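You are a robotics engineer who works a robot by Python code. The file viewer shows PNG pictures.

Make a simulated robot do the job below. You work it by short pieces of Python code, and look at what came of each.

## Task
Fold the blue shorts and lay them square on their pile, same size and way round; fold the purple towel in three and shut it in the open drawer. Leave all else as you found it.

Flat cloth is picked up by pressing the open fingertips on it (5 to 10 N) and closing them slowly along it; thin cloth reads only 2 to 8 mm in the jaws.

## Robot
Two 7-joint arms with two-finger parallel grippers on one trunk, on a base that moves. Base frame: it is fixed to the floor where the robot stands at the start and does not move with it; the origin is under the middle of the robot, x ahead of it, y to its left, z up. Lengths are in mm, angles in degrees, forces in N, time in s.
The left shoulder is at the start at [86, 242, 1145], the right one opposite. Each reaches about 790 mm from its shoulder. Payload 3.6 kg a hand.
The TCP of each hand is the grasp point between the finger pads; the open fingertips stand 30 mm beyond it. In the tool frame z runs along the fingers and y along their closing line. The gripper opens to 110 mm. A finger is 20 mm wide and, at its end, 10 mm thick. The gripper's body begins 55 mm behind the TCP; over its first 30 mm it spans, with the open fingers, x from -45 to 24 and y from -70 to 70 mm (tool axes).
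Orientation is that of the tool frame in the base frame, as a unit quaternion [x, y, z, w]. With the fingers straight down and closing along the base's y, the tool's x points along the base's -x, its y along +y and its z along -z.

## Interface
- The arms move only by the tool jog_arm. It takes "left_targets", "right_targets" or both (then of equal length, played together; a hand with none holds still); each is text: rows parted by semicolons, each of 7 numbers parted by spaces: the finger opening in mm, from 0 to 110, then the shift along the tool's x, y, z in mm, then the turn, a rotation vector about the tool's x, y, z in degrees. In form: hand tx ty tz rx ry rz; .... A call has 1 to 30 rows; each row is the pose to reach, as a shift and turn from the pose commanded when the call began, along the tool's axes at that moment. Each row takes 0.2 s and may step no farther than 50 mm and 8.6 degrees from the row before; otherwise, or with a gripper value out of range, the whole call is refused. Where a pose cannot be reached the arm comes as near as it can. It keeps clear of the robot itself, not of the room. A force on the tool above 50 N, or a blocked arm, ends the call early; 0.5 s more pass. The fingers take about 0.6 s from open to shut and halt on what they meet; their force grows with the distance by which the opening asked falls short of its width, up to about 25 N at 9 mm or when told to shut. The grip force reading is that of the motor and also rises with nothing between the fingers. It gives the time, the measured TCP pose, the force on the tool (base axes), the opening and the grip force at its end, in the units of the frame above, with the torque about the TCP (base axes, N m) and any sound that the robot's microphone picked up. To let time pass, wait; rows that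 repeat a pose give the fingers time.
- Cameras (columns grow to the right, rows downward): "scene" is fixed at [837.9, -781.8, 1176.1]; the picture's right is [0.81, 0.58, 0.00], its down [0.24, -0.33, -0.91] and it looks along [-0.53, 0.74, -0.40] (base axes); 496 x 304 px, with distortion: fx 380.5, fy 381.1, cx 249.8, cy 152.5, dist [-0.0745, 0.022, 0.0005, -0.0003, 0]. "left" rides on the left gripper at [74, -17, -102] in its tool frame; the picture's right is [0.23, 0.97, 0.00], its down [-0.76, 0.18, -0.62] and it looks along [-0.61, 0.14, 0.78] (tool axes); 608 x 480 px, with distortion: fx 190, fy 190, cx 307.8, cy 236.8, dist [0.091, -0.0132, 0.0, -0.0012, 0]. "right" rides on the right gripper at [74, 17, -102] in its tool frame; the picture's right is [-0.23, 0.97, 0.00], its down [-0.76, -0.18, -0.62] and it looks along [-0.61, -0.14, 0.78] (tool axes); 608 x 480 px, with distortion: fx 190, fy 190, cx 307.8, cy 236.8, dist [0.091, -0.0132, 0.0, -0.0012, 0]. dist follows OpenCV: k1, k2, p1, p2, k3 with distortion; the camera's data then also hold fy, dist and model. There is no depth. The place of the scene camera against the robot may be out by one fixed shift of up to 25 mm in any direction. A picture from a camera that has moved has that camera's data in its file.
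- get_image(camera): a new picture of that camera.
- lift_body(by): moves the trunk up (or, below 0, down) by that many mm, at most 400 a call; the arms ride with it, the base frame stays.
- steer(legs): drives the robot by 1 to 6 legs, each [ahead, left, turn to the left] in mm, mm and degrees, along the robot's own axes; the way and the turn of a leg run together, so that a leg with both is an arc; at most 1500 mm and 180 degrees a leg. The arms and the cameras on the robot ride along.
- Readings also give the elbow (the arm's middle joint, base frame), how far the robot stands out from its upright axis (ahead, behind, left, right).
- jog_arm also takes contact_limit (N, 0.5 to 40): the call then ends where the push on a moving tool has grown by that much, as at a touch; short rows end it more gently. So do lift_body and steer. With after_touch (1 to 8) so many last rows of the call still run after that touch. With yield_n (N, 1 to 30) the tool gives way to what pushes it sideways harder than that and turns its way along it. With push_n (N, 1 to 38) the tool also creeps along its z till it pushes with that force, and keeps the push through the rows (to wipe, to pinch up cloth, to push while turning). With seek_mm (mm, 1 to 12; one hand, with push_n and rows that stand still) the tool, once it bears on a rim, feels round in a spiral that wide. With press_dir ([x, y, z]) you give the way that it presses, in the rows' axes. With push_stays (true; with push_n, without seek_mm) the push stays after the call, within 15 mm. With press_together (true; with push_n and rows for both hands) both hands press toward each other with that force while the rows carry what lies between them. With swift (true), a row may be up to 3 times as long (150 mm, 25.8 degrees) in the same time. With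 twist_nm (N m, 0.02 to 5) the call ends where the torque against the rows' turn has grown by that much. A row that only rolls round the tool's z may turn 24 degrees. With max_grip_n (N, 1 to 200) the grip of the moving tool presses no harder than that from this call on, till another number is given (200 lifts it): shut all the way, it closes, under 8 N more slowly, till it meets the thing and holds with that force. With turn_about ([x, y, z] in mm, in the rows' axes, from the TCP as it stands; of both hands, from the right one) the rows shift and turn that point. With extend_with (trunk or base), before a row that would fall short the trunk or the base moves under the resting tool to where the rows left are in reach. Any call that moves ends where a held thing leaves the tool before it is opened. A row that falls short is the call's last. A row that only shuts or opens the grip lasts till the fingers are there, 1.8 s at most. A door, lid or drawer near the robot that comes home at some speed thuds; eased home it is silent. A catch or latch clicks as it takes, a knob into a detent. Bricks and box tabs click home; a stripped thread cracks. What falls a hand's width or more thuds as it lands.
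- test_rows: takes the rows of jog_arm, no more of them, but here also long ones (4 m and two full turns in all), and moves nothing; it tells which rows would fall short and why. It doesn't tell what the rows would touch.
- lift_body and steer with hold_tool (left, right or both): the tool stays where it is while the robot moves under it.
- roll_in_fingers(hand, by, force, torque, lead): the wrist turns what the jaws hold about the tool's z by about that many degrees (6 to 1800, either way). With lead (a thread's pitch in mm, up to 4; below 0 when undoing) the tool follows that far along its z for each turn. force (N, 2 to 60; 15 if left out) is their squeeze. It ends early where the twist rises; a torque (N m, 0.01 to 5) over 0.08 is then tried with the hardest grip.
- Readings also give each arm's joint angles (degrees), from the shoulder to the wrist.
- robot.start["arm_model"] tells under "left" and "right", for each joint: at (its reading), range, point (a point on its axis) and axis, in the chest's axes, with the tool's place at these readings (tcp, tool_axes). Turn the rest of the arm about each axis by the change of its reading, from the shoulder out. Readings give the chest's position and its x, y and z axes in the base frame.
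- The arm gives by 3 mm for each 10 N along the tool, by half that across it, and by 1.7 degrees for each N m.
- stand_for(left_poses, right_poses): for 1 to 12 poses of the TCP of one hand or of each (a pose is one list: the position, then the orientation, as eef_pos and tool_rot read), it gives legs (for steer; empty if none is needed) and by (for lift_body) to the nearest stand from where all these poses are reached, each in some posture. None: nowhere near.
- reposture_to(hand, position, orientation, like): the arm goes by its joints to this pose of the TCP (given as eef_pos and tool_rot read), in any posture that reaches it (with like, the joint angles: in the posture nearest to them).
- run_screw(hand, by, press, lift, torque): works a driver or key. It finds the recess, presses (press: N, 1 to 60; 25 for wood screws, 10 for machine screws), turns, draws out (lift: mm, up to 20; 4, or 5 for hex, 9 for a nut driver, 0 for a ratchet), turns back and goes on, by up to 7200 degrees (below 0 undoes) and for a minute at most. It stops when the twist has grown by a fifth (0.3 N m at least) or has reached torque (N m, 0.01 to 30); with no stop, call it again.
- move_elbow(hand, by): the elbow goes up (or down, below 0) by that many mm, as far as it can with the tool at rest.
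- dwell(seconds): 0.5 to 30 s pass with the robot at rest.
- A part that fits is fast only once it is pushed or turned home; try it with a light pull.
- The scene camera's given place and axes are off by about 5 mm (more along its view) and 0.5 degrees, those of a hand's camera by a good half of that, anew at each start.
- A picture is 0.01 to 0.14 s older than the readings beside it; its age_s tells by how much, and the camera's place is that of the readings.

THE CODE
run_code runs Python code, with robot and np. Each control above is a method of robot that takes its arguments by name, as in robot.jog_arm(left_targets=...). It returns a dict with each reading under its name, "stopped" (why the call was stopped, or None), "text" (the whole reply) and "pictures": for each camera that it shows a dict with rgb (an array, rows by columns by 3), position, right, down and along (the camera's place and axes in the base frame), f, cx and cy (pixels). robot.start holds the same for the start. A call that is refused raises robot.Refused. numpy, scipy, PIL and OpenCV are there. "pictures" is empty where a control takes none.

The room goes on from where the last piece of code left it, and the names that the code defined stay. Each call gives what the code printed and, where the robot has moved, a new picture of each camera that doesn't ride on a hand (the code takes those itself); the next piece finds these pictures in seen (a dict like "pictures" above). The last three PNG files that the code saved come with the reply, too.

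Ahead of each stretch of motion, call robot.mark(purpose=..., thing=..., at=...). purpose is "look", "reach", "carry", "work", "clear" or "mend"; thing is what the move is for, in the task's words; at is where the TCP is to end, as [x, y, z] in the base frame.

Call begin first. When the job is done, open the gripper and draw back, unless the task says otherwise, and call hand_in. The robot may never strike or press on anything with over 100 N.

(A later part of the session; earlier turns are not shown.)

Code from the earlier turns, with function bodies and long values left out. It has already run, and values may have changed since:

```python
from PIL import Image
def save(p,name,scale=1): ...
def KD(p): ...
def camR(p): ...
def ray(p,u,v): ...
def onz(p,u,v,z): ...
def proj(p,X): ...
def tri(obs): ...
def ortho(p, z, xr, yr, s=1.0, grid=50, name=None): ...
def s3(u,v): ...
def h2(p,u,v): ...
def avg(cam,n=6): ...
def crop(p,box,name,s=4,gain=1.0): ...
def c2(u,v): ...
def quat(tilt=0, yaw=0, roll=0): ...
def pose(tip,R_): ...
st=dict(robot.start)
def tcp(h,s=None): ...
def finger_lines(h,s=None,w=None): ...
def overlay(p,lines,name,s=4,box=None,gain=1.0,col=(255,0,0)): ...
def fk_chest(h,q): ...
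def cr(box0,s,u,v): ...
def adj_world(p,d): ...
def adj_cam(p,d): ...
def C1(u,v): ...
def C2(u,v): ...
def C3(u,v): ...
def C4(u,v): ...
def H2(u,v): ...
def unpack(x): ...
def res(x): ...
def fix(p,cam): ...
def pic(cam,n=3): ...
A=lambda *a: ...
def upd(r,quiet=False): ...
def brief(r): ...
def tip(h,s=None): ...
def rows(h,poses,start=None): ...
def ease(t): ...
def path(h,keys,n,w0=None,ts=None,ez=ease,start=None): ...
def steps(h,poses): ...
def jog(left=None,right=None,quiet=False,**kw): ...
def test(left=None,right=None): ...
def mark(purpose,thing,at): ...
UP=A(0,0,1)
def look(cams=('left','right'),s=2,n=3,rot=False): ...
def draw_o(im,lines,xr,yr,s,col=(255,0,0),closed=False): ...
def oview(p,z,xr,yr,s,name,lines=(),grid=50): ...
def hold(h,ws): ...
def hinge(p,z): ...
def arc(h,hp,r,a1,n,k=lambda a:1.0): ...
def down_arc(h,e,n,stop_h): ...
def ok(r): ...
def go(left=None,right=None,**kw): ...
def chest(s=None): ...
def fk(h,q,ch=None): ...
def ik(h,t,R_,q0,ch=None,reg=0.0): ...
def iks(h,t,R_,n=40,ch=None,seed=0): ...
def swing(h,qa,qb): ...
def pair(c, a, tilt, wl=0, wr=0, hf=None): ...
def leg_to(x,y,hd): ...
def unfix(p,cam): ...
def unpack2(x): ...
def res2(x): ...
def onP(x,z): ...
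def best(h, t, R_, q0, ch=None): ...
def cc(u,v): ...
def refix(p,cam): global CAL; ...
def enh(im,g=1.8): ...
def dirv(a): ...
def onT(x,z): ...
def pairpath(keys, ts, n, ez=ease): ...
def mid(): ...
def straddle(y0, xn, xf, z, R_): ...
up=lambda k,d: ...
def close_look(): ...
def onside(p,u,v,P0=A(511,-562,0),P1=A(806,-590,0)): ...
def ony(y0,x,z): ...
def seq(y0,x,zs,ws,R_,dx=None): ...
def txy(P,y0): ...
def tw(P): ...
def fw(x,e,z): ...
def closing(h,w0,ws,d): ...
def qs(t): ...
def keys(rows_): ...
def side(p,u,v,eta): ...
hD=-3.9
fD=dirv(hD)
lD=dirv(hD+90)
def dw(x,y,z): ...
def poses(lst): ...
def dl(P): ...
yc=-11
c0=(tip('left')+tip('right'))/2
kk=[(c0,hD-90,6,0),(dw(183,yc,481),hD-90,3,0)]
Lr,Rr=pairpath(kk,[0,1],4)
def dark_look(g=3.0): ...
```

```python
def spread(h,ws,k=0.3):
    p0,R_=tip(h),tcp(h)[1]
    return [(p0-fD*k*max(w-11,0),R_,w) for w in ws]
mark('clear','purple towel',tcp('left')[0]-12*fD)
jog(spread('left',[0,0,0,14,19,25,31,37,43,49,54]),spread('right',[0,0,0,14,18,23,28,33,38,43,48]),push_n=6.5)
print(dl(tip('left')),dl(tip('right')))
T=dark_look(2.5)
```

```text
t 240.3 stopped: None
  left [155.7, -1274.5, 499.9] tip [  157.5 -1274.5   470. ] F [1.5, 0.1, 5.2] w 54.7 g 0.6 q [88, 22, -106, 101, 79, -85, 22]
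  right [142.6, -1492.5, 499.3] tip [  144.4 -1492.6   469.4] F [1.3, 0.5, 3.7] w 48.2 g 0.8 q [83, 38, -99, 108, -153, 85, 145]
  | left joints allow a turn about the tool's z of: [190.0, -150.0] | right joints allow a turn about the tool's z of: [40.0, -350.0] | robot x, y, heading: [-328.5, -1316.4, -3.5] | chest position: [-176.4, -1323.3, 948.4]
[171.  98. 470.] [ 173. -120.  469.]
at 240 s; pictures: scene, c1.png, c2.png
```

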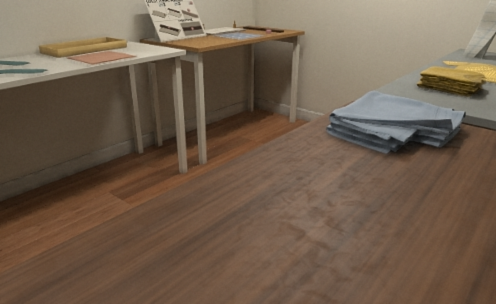

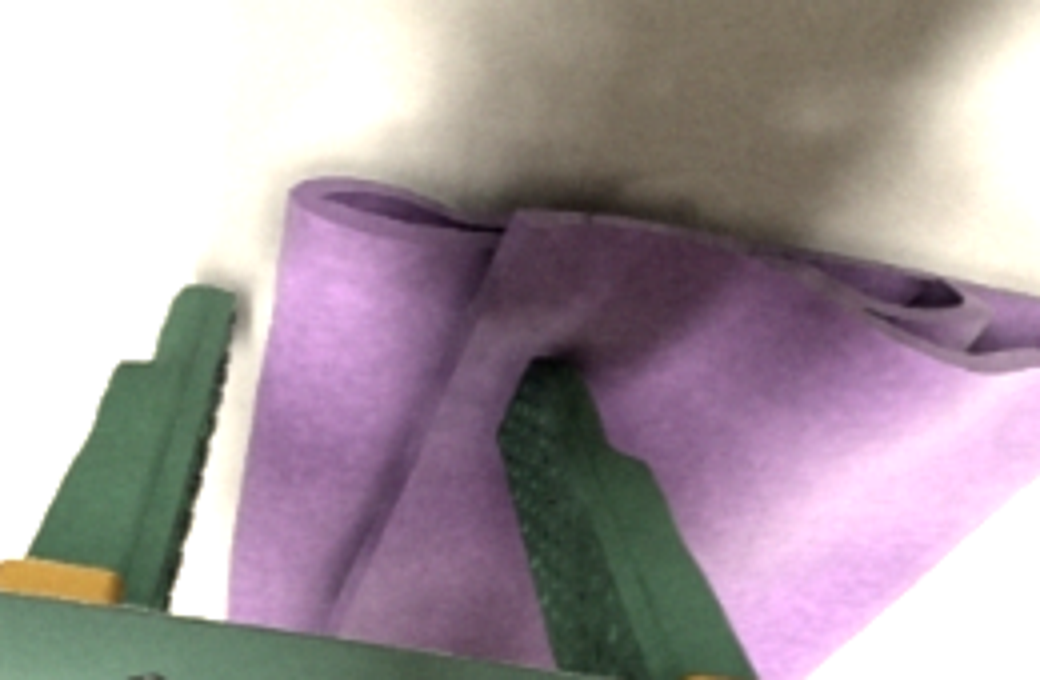

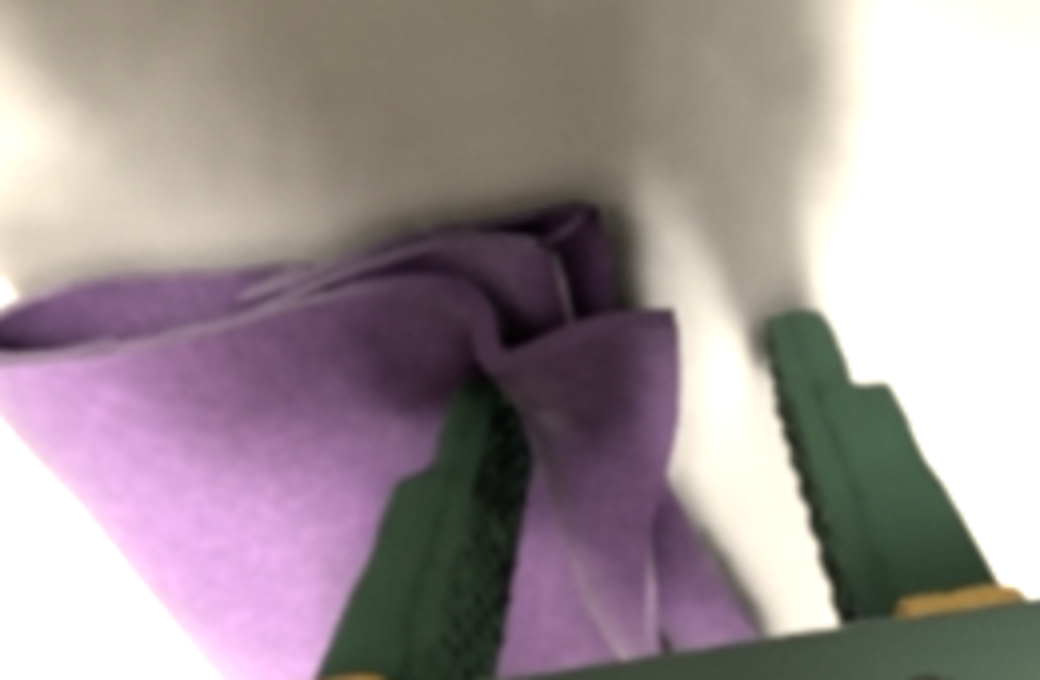

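```python
kL=(dw(190,98,545),tcp('left')[1],54); kR=(dw(190,-120,545),tcp('right')[1],48)
mark('clear','purple towel',kL[0]+30*UP)
go(path('left',[(tip('left')+30*UP,kL[1],54),kL],6),path('right',[(tip('right')+30*UP,kR[1],48),kR],6))
T=look(n=5)
crop(T['left'],(220,110,480,290),'c1.png',4,2.0); crop(T['right'],(170,100,430,280),'c2.png',4,1.8)
```

```text
L steps (np.float64(15.9), 0)
R steps (np.float64(15.9), 0)
every row is in reach
t 242.3 stopped: None
  left [174.9, -1275.9, 573.1] tip [  176.4 -1276.    543.1] F [0.0, 0.0, -0.3] w 54.4 g 0.2 q [97, 24, -102, 107, 92, -91, 24]
  right [159.6, -1493.9, 572.8] tip [  161.2 -1494.1   542.8] F [0.0, 0.3, -0.3] w 47.8 g 0.0 q [91, 40, -95, 114, -148, 94, 141]
  | left joints allow a turn about the tool's z of: [190.0, -140.0] | right joints allow a turn about the tool's z of: [40.0, -350.0] | robot x, y, heading: [-328.5, -1316.4, -3.5] | chest position: [-176.0, -1323.4, 948.2]
at 242 s; pictures: scene, right.png, c1.png, c2.png
```

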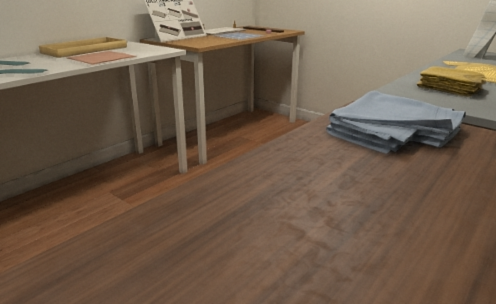

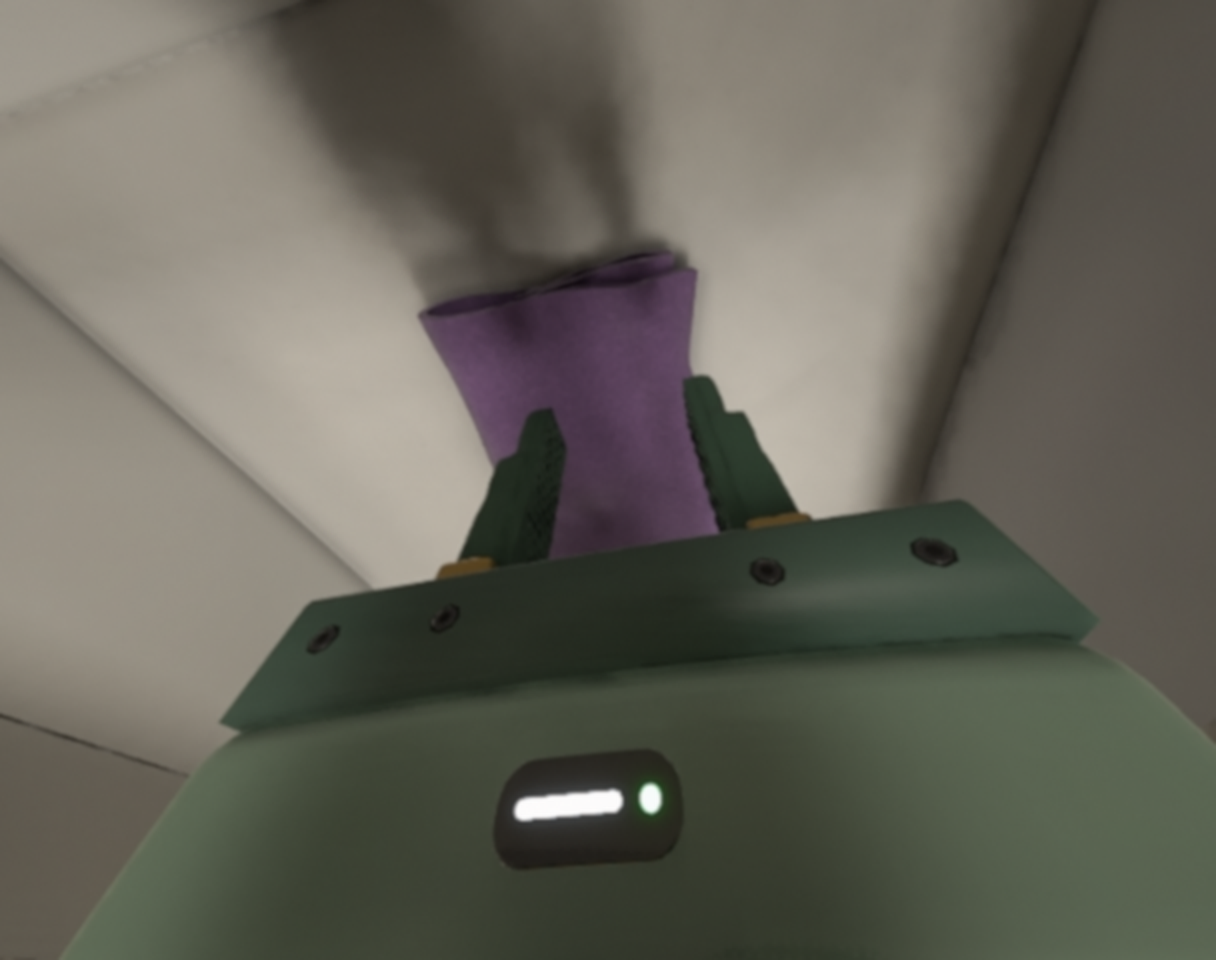

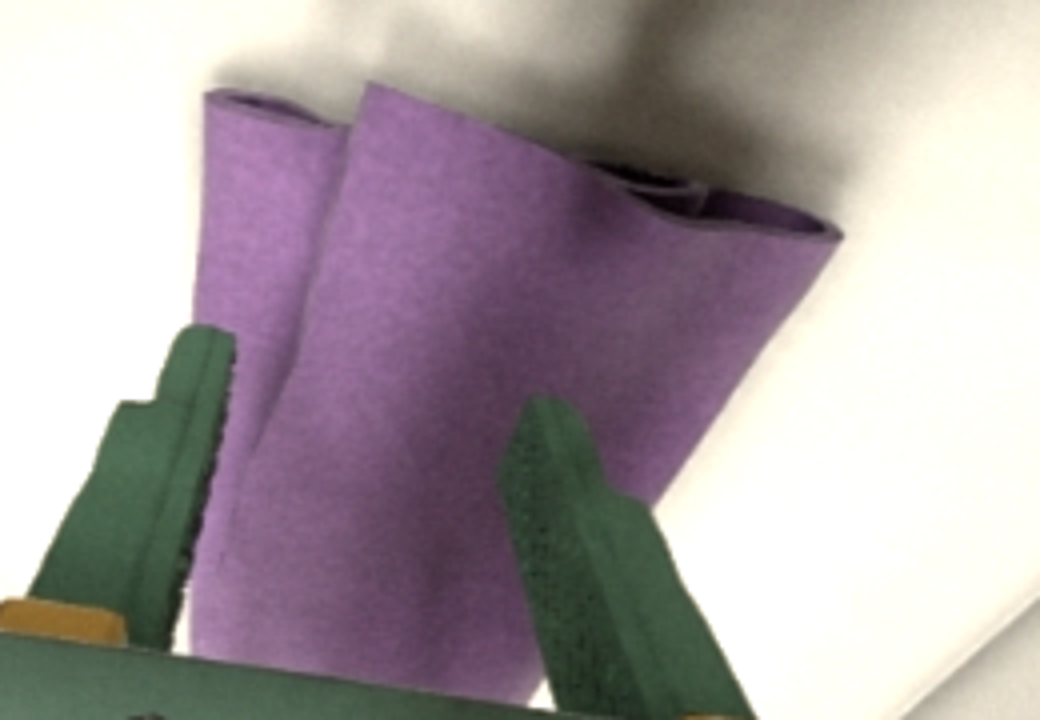

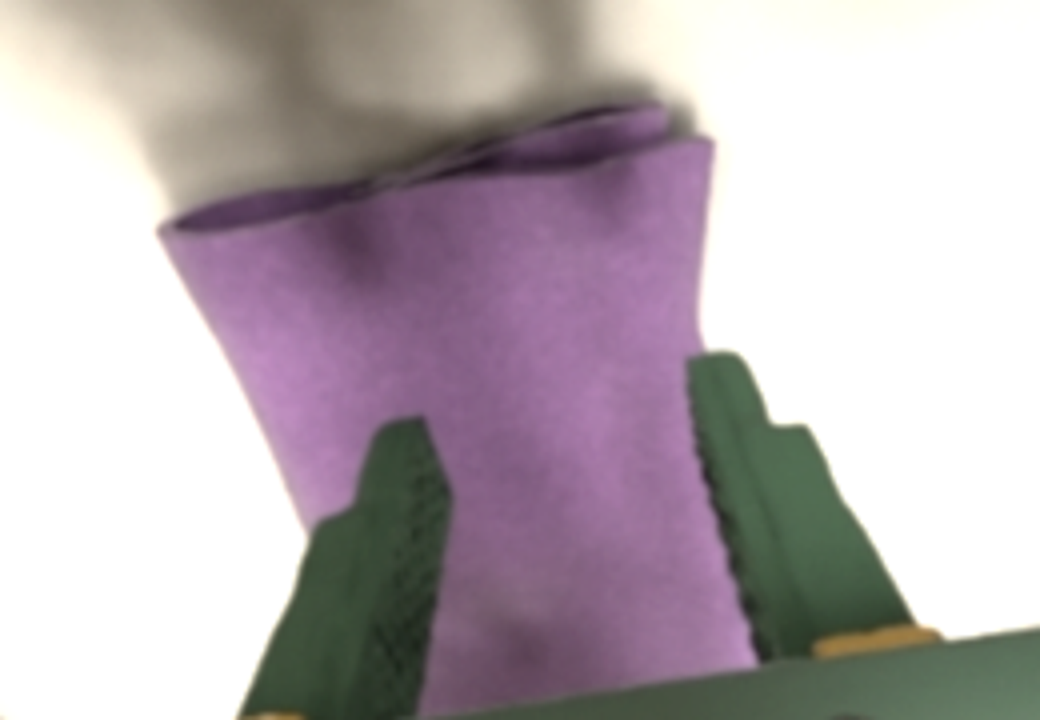

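```python
for q in [(205,93),(195,320),(190,650),(368,82),(300,350),(225,550),(843,236),(760,355),(655,505),(530,700),(705,195)]:
    print('L',q,[dl(onz(T['left'],*cr((220,110),4,*q),z)) for z in (472,484)])
for q in [(665,105),(713,142),(700,330),(158,232),(235,370),(310,530),(350,195)]:
    print('R',q,[dl(onz(T['right'],*cr((170,100),4,*q),z)) for z in (472,484)])
crop(T['right'],(200,110,360,180),'c2.png',7,2.6); crop(T['left'],(260,115,440,185),'c1.png',6,2.6)
```

```text
L (205, 93) [array([149., 130., 472.]), array([150., 133., 484.])]
L (195, 320) [array([151.,  76., 472.]), array([152.,  81., 484.])]
L (190, 650) [array([161., -59., 472.]), array([161., -45., 484.])]
L (368, 82) [array([184., 140., 472.]), array([183., 142., 484.])]
L (300, 350) [array([180.,  73., 472.]), array([179.,  79., 484.])]
L (225, 550) [array([168.,  -6., 472.]), array([168.,   4., 484.])]
L (843, 236) [array([313., 130., 472.]), array([304., 132., 484.])]
L (760, 355) [array([311.,  95., 472.]), array([302., 100., 484.])]
L (655, 505) [array([307.,  39., 472.]), array([298.,  47., 484.])]
L (530, 700) [array([303., -68., 472.]), array([295., -54., 484.])]
L (705, 195) [array([272., 133., 472.]), array([266., 135., 484.])]
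R (665, 105) [array([ 161., -156.,  472.]), array([ 162., -159.,  484.])]
R (713, 142) [array([ 152., -147.,  472.]), array([ 153., -150.,  484.])]
R (700, 330) [array([ 159., -104.,  472.]), array([ 159., -109.,  484.])]
R (158, 232) [array([ 289., -156.,  472.]), array([ 281., -158.,  484.])]
R (235, 370) [array([ 289., -118.,  472.]), array([ 281., -123.,  484.])]
R (310, 530) [array([293., -61., 472.]), array([285., -69., 484.])]
R (350, 195) [array([ 238., -155.,  472.]), array([ 234., -157.,  484.])]
at 242 s; pictures: c2.png, c1.png
```

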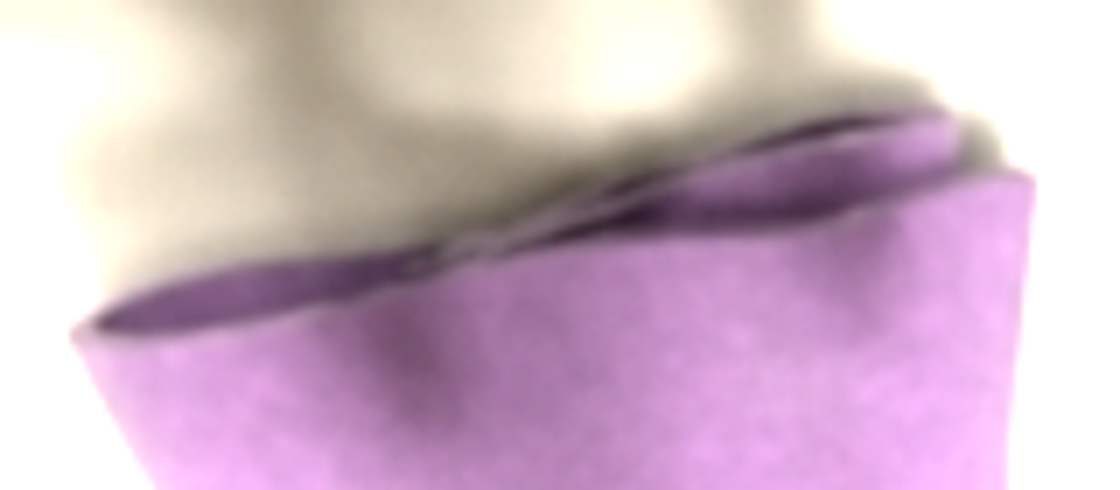

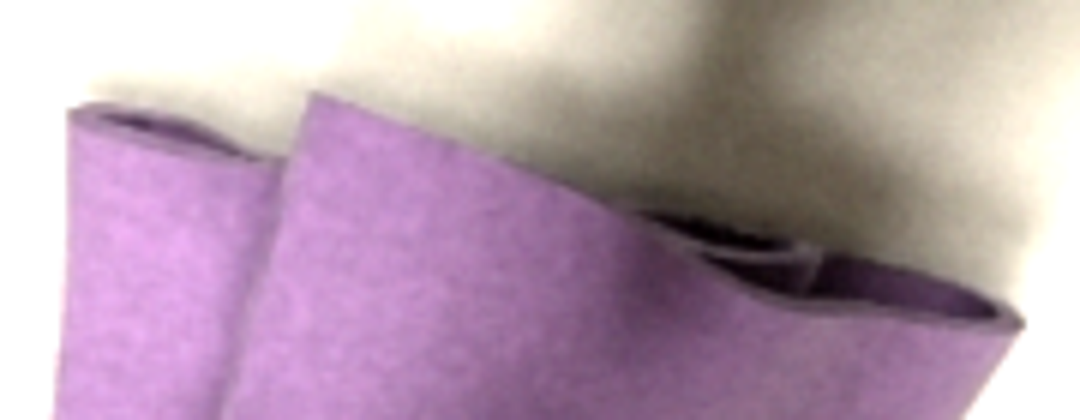

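```python
mark('clear','purple towel',tcp('left')[0]+125*UP)
upd(robot.lift_body(by=125))
print(dl(tip('left')),dl(tip('right')),dl(A(*st['chest position'])),st['chest axes'])
T=look(n=4); TE=T
ywD=hD
kL=[(dw(160,104,745),quat(2,ywD,-90),30),(dw(60,116,775),quat(0,ywD,-90),10),(dw(-32,122,750),quat(3,ywD,-90),3),(dw(-36,122,712),quat(5,ywD,-90),3)]
kR=[(dw(175,-128,760),quat(2,ywD,90),48),(dw(130,-190,900),quat(0,ywD,90),48)]
Lr=path('left',kL,11); Rr=path('right',kR,11); test(Lr,Rr)
```

```text
t 244.4 stopped: None
  left [175.3, -1275.9, 696.9] tip [  176.8 -1275.9   666.9] F [0.0, 0.2, 0.1] w 54.4 g 0.0 q [86, 22, -98, 94, 94, -90, 12]
  right [160.8, -1493.7, 696.2] tip [  162.3 -1493.8   666.2] F [0.0, 0.1, 0.0] w 47.8 g 0.1 q [73, 35, -81, 101, -152, 101, 124]
  | robot x, y, heading: [-328.4, -1316.4, -3.5] | chest position: [-234.1, -1319.9, 1073.7]
[191.  98. 667.] [ 191. -120.  666.] [-216.   26. 1074.] [[0.9618, -0.0562, -0.2678], [0.0583, 0.9983, 0.0], [0.2673, -0.0156, 0.9635]]
L steps (np.float64(41.0), np.float64(1.2))
R steps (np.float64(28.2), np.float64(0.4))
left hand would fall short: row 9, 10 (row 9: joint 4 at its end (1 is at the shoulder); short by 10.0 mm and 0.0 degrees; another posture of the arm reaches the last pose; with extend_with the robot looks for a place from which the rows are in reach)
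at 244 s; pictures: scene, left.png, right.png
```

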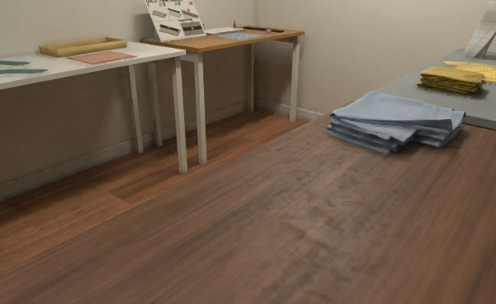

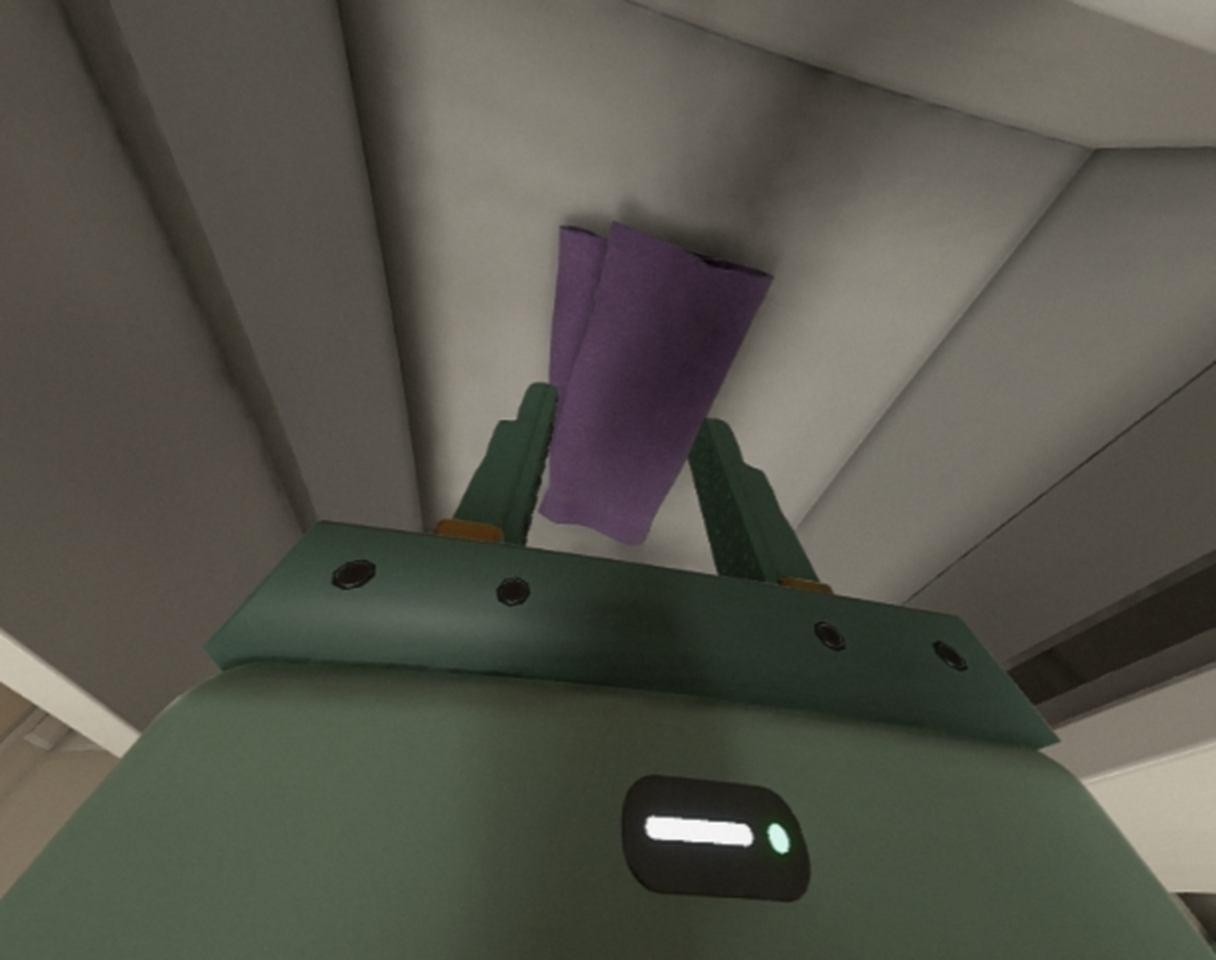

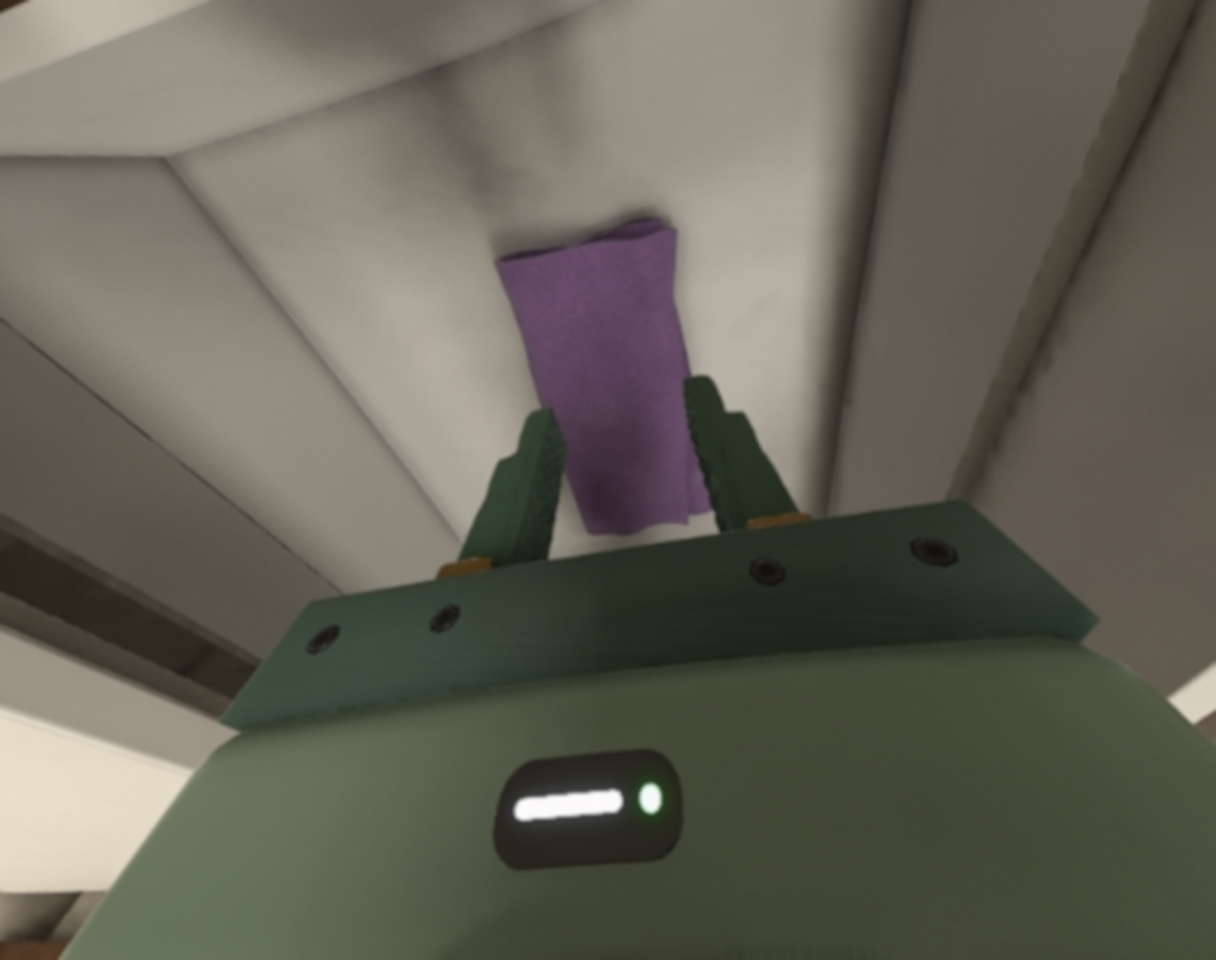

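```python
L4,R4=TE['left'],TE['right']
for k,(a,b) in {'flap R':((540,512),(677,230)),'far R':((643,544),(496,262)),'flap L':((613,222),(688,524)),'far L':((772,276),(588,534)),'hump R':((590,524),(620,240))}.items():
    P_,e=tri([(L4,*H2(*a)),(R4,*H2(*b))]); print(k,dl(P_),e)
a=ortho(L4,478,(60,380),(-1600,-1180),1.5); b=ortho(R4,478,(60,380),(-1600,-1180),1.5)
Image.fromarray(np.clip(np.vstack([a,b]).astype(float)*1.5,0,255).astype(np.uint8)).save('c1.png')
crop(L4,(255,225,345,285),'c2.png',10,2.0); crop(R4,(280,235,370,280),'c3.png',10,1.8)
```

```text
flap R [ 156. -146.  473.] [3.7, 3.7]
far R [ 282. -158.  492.] [2.9, 2.9]
flap L [181. 142. 481.] [3.0, 3.0]
far L [300. 135. 485.] [3.1, 3.1]
hump R [ 205. -149.  479.] [13.4, 13.4]
at 244 s; pictures: c1.png, c2.png, c3.png
```

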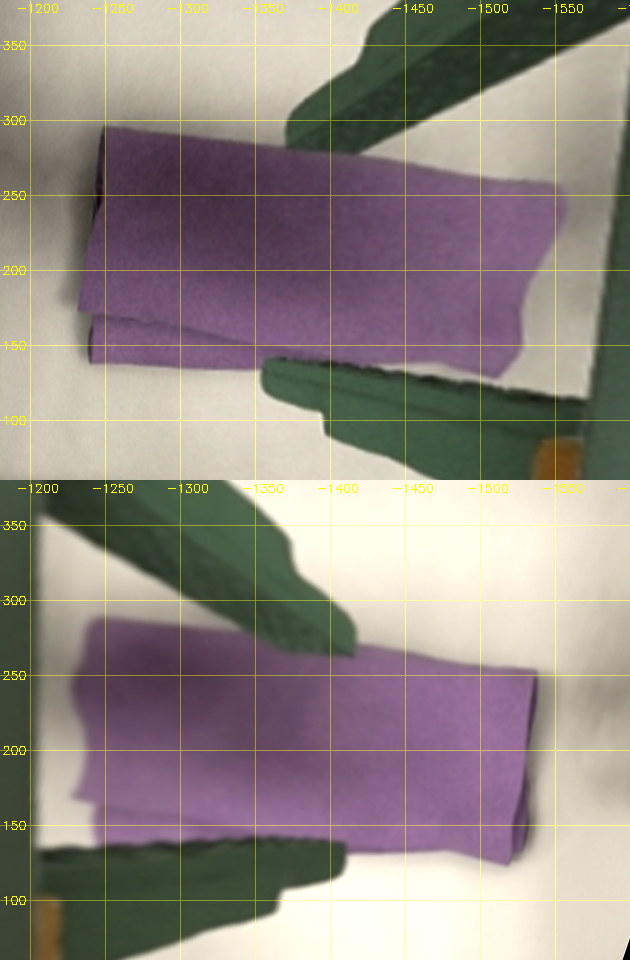

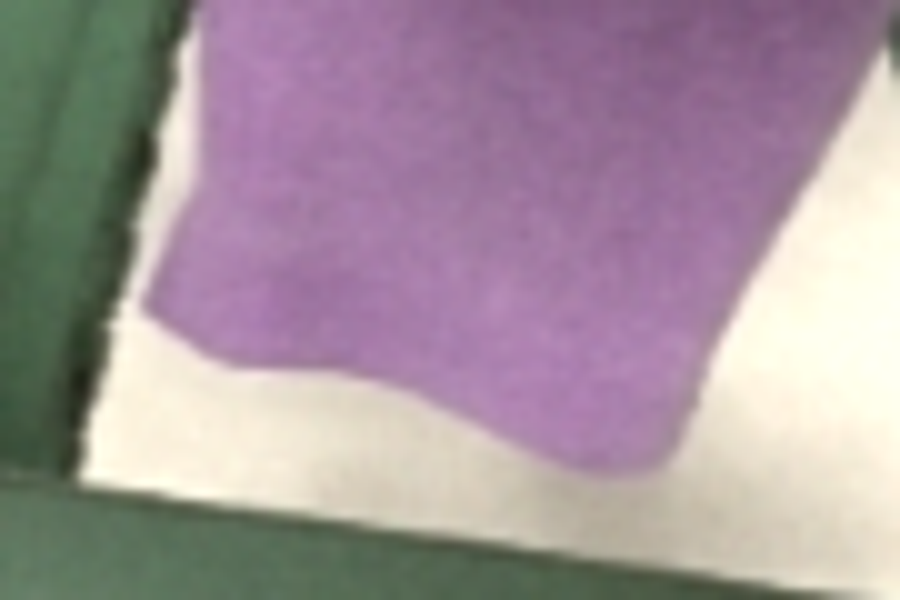

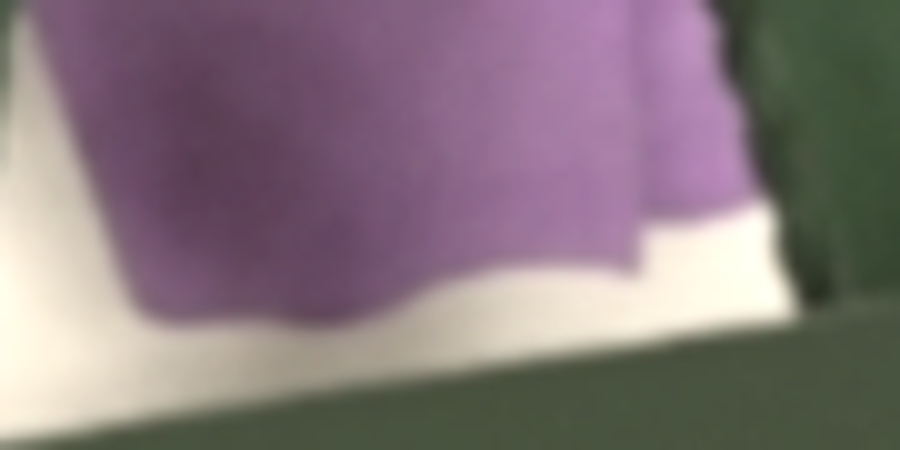

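```python
def ony_(p,u,v,y):
    o,d=ray(p,u,v); P0=dw(0,y,0); return dl(o+d*((P0-o)@lD)/(d@lD))
for q in [(145,305),(240,368),(350,372),(480,425),(610,478),(670,460)]: print('R end',ony_(L4,*cr((255,225),10,*q),-157))
for q in [(640,275),(530,265),(320,330),(240,320),(160,322),(700,220)]: print('L end',ony_(R4,*cr((280,235),10,*q),135))
for y0,x0 in [(110,-32),(100,-30)]:
    kL=[(dw(170,100,735),quat(2,ywD,-90),30),(dw(70,y0-5,752),quat(-2,ywD,-90),10),(dw(x0+8,y0,735),quat(-3,ywD,-90),3),(dw(x0,y0,690),quat(0,ywD,-90),3)]
    Lr=path('left',kL,11); test(Lr,Rr)
```

```text
R end [ 158. -157.  459.]
R end [ 182. -157.  476.]
R end [ 208. -157.  473.]
R end [ 239. -157.  486.]
R end [ 270. -157.  497.]
R end [ 285. -157.  490.]
L end [178. 135. 488.]
L end [203. 135. 481.]
L end [253. 135. 493.]
L end [273. 135. 487.]
L end [293. 135. 484.]
L end [163. 135. 473.]
L steps (np.float64(40.5), np.float64(1.6))
R steps (np.float64(28.2), np.float64(0.4))
every row is in reach
L steps (np.float64(39.9), np.float64(1.6))
R steps (np.float64(28.2), np.float64(0.4))
every row is in reach
at 244 s; pictures: scene
```

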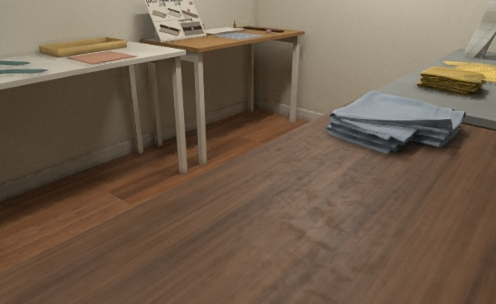

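```python
y0=100
kL=[(dw(172,99,735),quat(2,ywD,-90),30),(dw(75,98,757),quat(-2,ywD,-90),10),(dw(-18,y0,742),quat(-4,ywD,-90),3),(dw(-32,y0,698),quat(0,ywD,-90),3)]
Lr=path('left',kL,12); Rr=path('right',kR,12)
print([dl(r[0]).tolist() for r in Lr])
mark('reach','drawer',kL[-1][0]+30*UP)
go(Lr,Rr)
print(dl(tip('left')),dl(tip('right')))
T=look(n=4)
```

```text
[[189.0, 99.0, 687.0], [184.0, 99.0, 711.0], [175.0, 99.0, 732.0], [159.0, 99.0, 743.0], [128.0, 99.0, 751.0], [91.0, 98.0, 756.0], [57.0, 98.0, 756.0], [21.0, 99.0, 753.0], [-8.0, 100.0, 747.0], [-22.0, 100.0, 738.0], [-29.0, 100.0, 717.0], [-32.0, 100.0, 698.0]]
L steps (np.float64(36.7), np.float64(1.9))
R steps (np.float64(26.0), np.float64(0.3))
every row is in reach
t 247.2 stopped: None
  left [-45.9, -1260.4, 729.7] tip [  -45.9 -1260.4   699.7] F [-0.2, 0.0, -0.1] w 2.1 g 0.1 q [89, 21, -113, 136, 89, -99, 60]
  right [95.6, -1558.9, 931.1] tip [   95.7 -1558.9   901.1] F [0.2, 0.6, 0.0] w 47.8 g 0.1 q [101, 54, -74, 125, -130, 127, 117]
  | left joints allow a turn about the tool's z of: [230.0, -60.0] | right joints allow a turn about the tool's z of: [80.0, -300.0] | robot x, y, heading: [-328.5, -1316.4, -3.5] | chest position: [-234.9, -1320.0, 1074.0]
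[-33.  99. 700.] [ 129. -190.  901.]
at 247 s; pictures: scene, left.png, right.png
```

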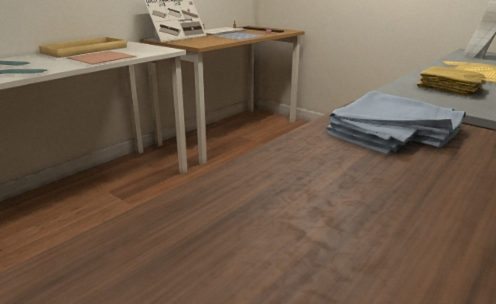

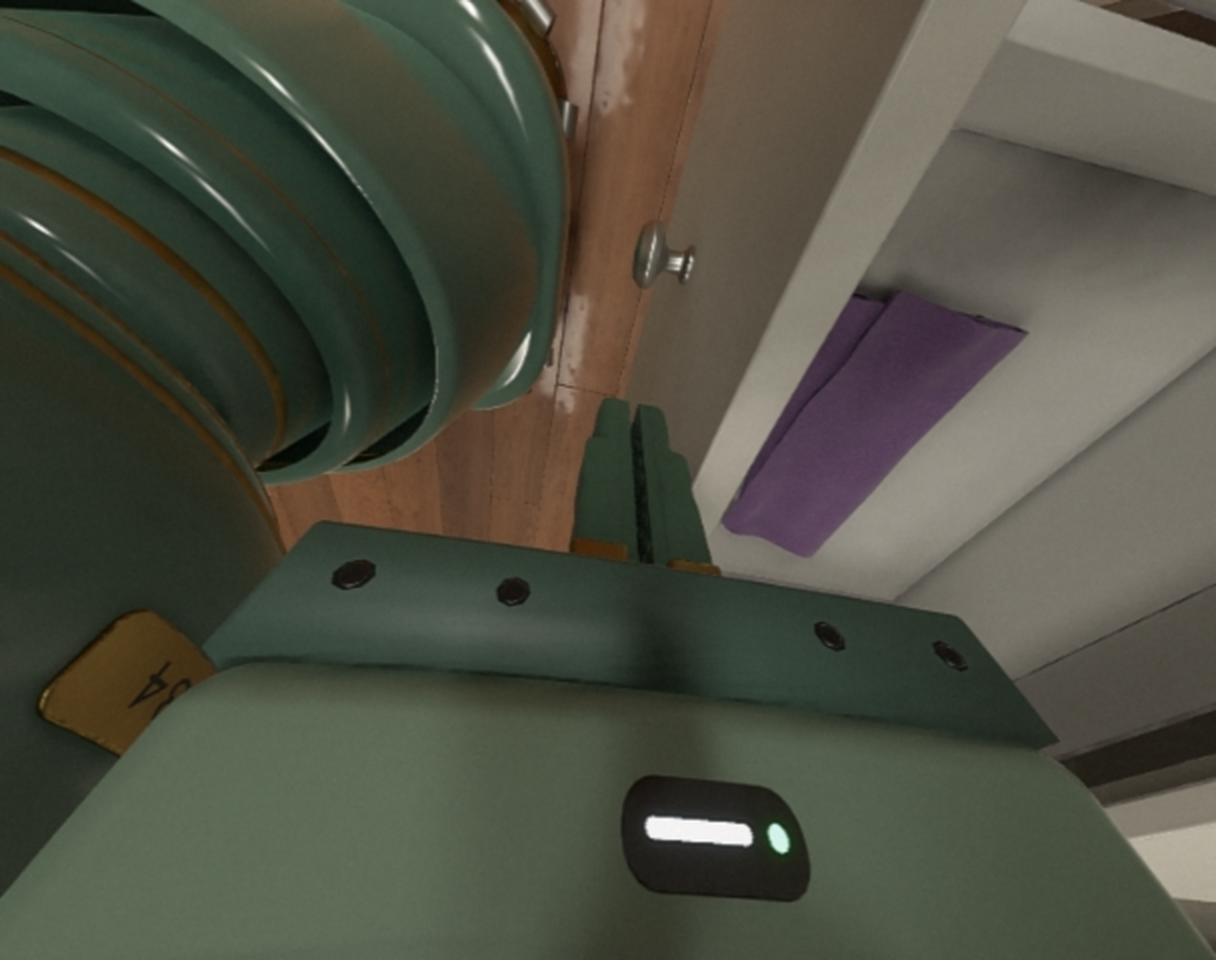

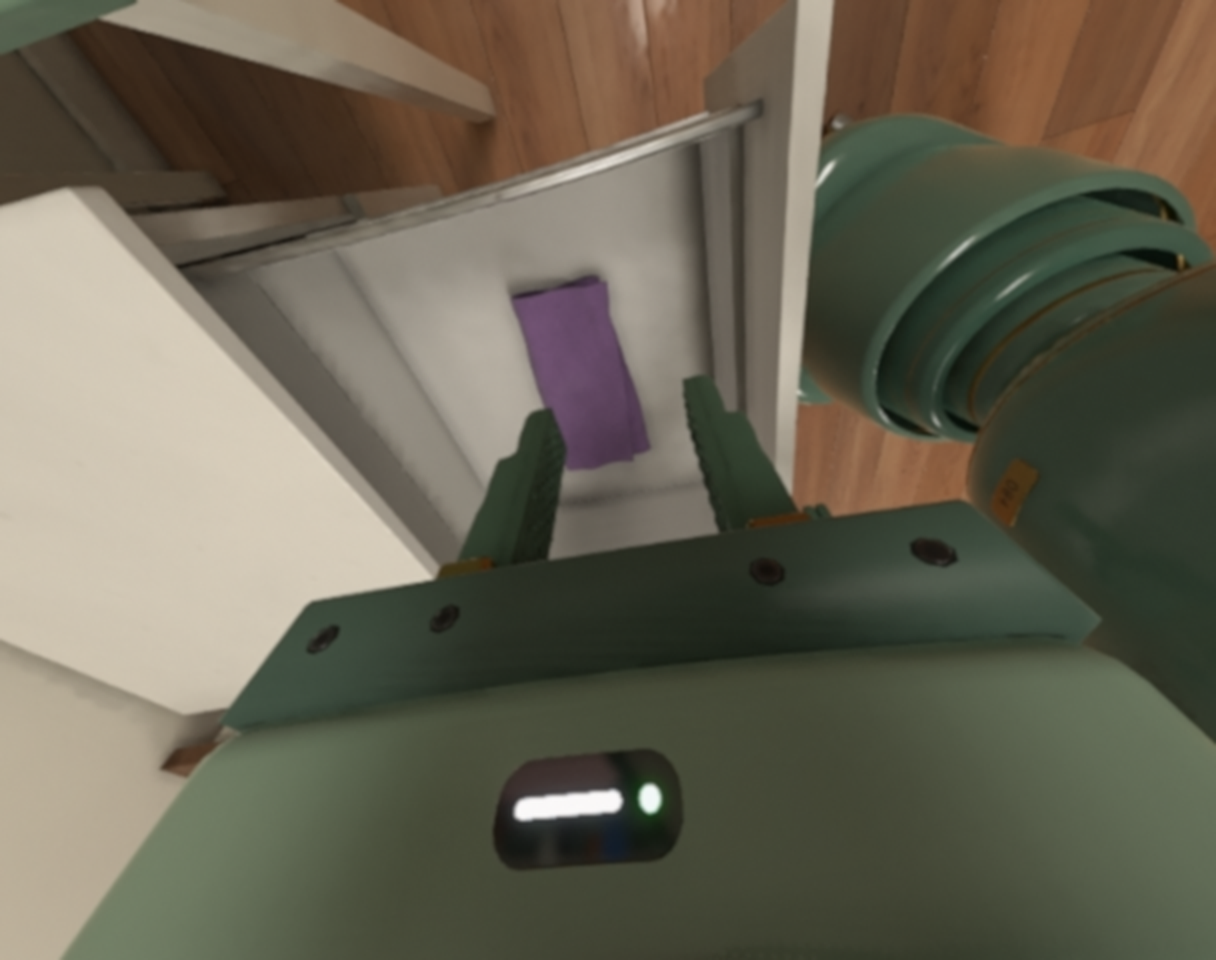

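```python
kL=[(dw(-16,100,679),quat(3,ywD,-90),3),(dw(90,100,675),quat(16,ywD,-90),3),(dw(240,100,674),quat(38,ywD,-90),3),(dw(385,100,673),quat(58,ywD,-90),3)]
Lr=path('left',kL,20,ts=[.08,.32,.66,1])
Lt=Lr+[(dw(385+i*20,100,673),quat(58,ywD,-90),3) for i in (1,2,3,4)]
r=test(Lt)
q=np.array(st['left_joint angles'])
for t_,R_,w in Lt: q,e=ik('left',t_,R_,q,None,0.02)
print(q.round(),e,[dl(x) for x in fk('left',q)[2]])
if ok(r):
    mark('work','drawer',kL[-1][0]-kL[-1][1].apply([0,0,30]))
    r=jog(Lr)
    print(dl(tip('left')),dl(A(*st['left_elbow'])))
    T=look(n=4)
```

```text
L steps (np.float64(26.0), np.float64(4.0))
every row is in reach
[  85.    1. -118.   43.   27.  -44.   26.] 0.005213633752670091 [array([-200.,  200., 1069.]), array([-201.,  268., 1069.]), array([-113.,  271., 1036.]), array([ 87., 250., 947.]), array([163., 215., 898.]), array([278., 100., 790.]), array([325., 100., 760.])]
t 251.6 stopped: None
  left [345.7, -1284.5, 688.4] tip [  371.  -1286.1   672.4] F [-1.7, 1.2, 1.1] w 2.1 g 0.1 q [85, 13, -114, 74, 25, -67, 38]
  right [96.1, -1559.2, 931.5] tip [   96.2 -1559.3   901.5] F [0.0, 0.5, -0.3] w 47.8 g 0.1 q [101, 54, -74, 125, -130, 127, 117]
  | left joints allow a turn about the tool's z of: [230.0, -220.0] | robot x, y, heading: [-328.5, -1316.4, -3.6] | chest position: [-234.9, -1320.1, 1073.6]
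[385. 101. 672.] [ 85. 315. 948.]
at 252 s; pictures: scene, left.png, right.png
```

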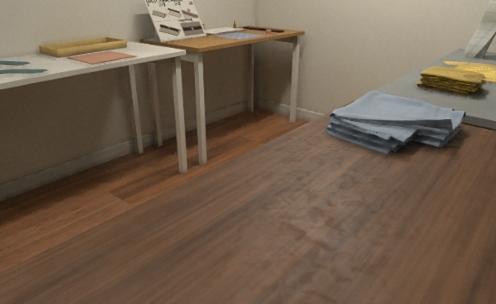

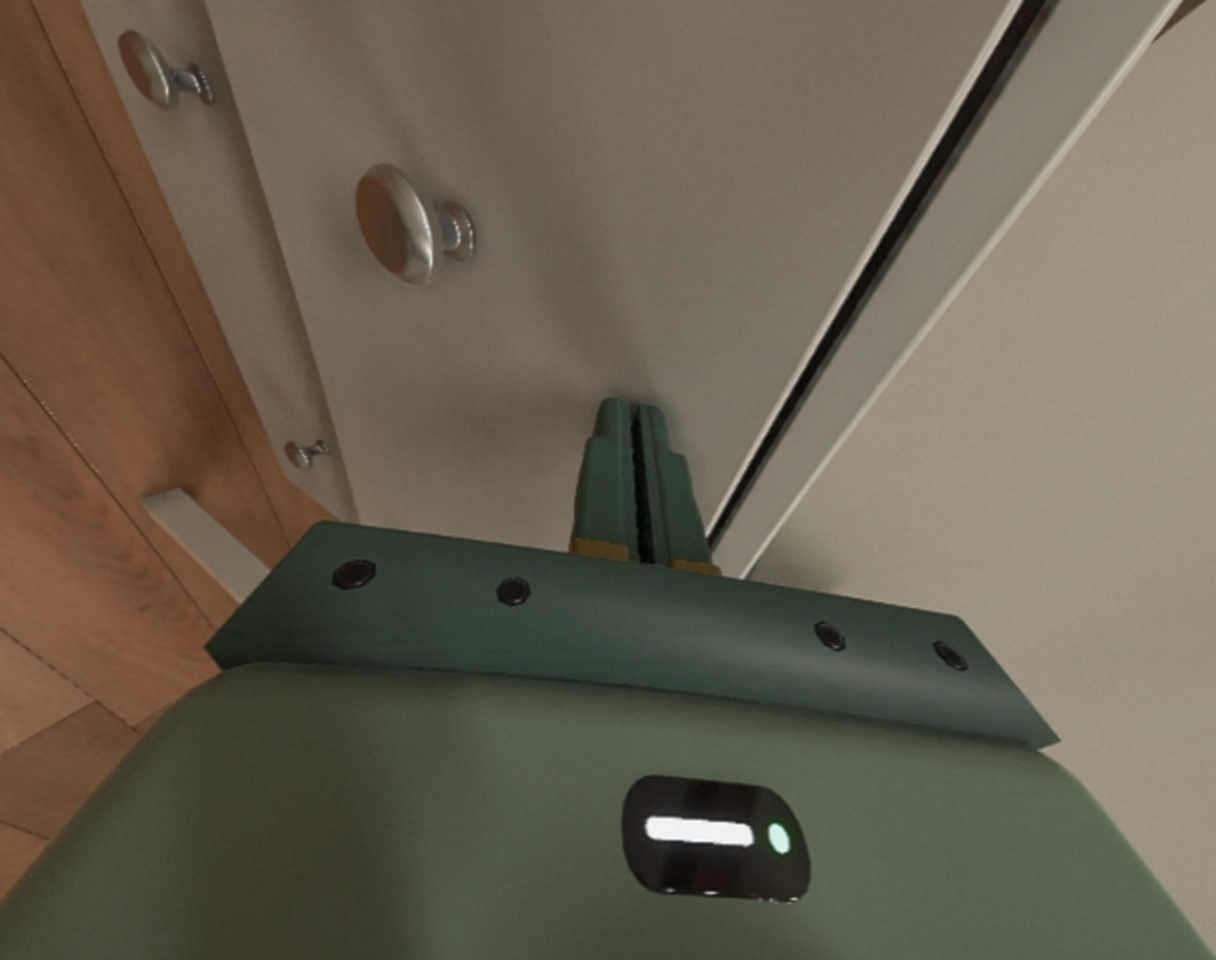

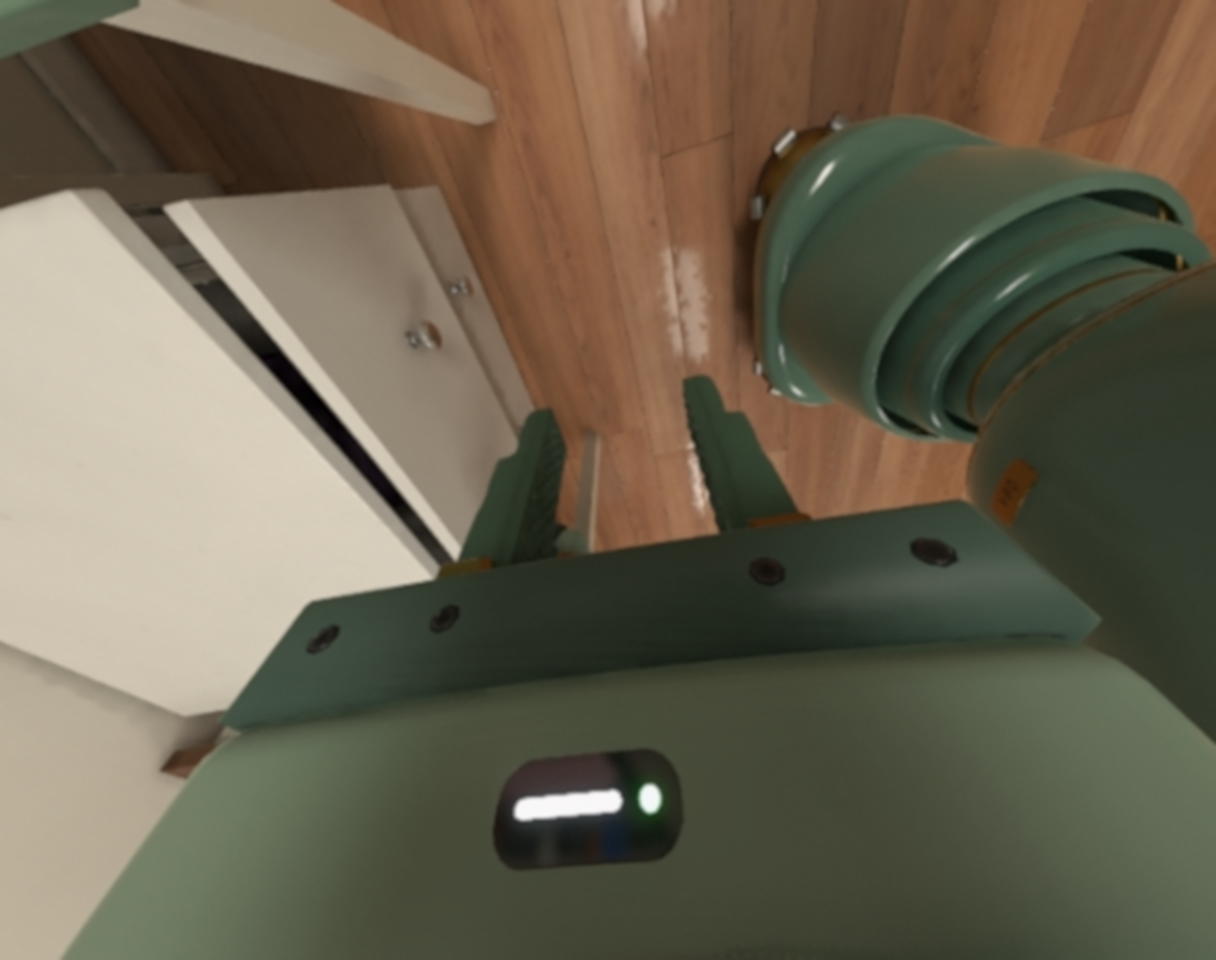

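```python
p0,R_=tip('left'),tcp('left')[1]
Lr=[(p0+fD*5*i,R_,3) for i in range(1,17)]
mark('work','drawer',tcp('left')[0]+55*fD)
r=go(Lr,None,contact_limit=12)
print(r['text'][:200]); print(dl(tip('left')))
T=look(n=4)
```

```text
L steps (np.float64(5.0), 0)
every row is in reach
t 254.5 stopped: stopped in row 12 (left hand): the force on the tool changed by as much as was asked; the commanded pose now lies on the row's line, as far along as the tool got
  left [393.7, -1288.2, 688.2] tip [  419.1 -1289.8   672.3] F [-4.9, 2.3, 2.2] w 1.8 g 0.0 q [84, 7, -113, 58, 24, -55, 31]
  right [95.8, -1559.0, 931.8] tip [   95.9 -1559.    901.8] F [0.6, 0.3, 0.0] w 47.8 g 0.0 q [101, 54, -74, 125, -130, 127, 117]
  | left joints allow a turn about the tool's z of: [220.0, -230.0] | robot x, y, heading: [-328.4, -1316.4, -3.6] | chest position: [-235.3, -1320.0, 1073.7] | heard: click | stopped in row 12 (left hand): the force on the tool changed by as much as was asked; the commanded pose now lies on the row's line, as far along as the tool got
time: 254.5
left_eef_pos: [393.7, -1288.2, 688.2]
left_tool_rot: [0.637, 0.6, 0.33, 0.354]
left_force: [-4.9, 2.3, 2.2]
left_ft_torque: [-0.03, 0.01, 0.06]
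left_width: 1.8
left_grasp_force: 0.0
left_j
[433. 101. 672.]
at 255 s; pictures: scene, left.png, right.png
```

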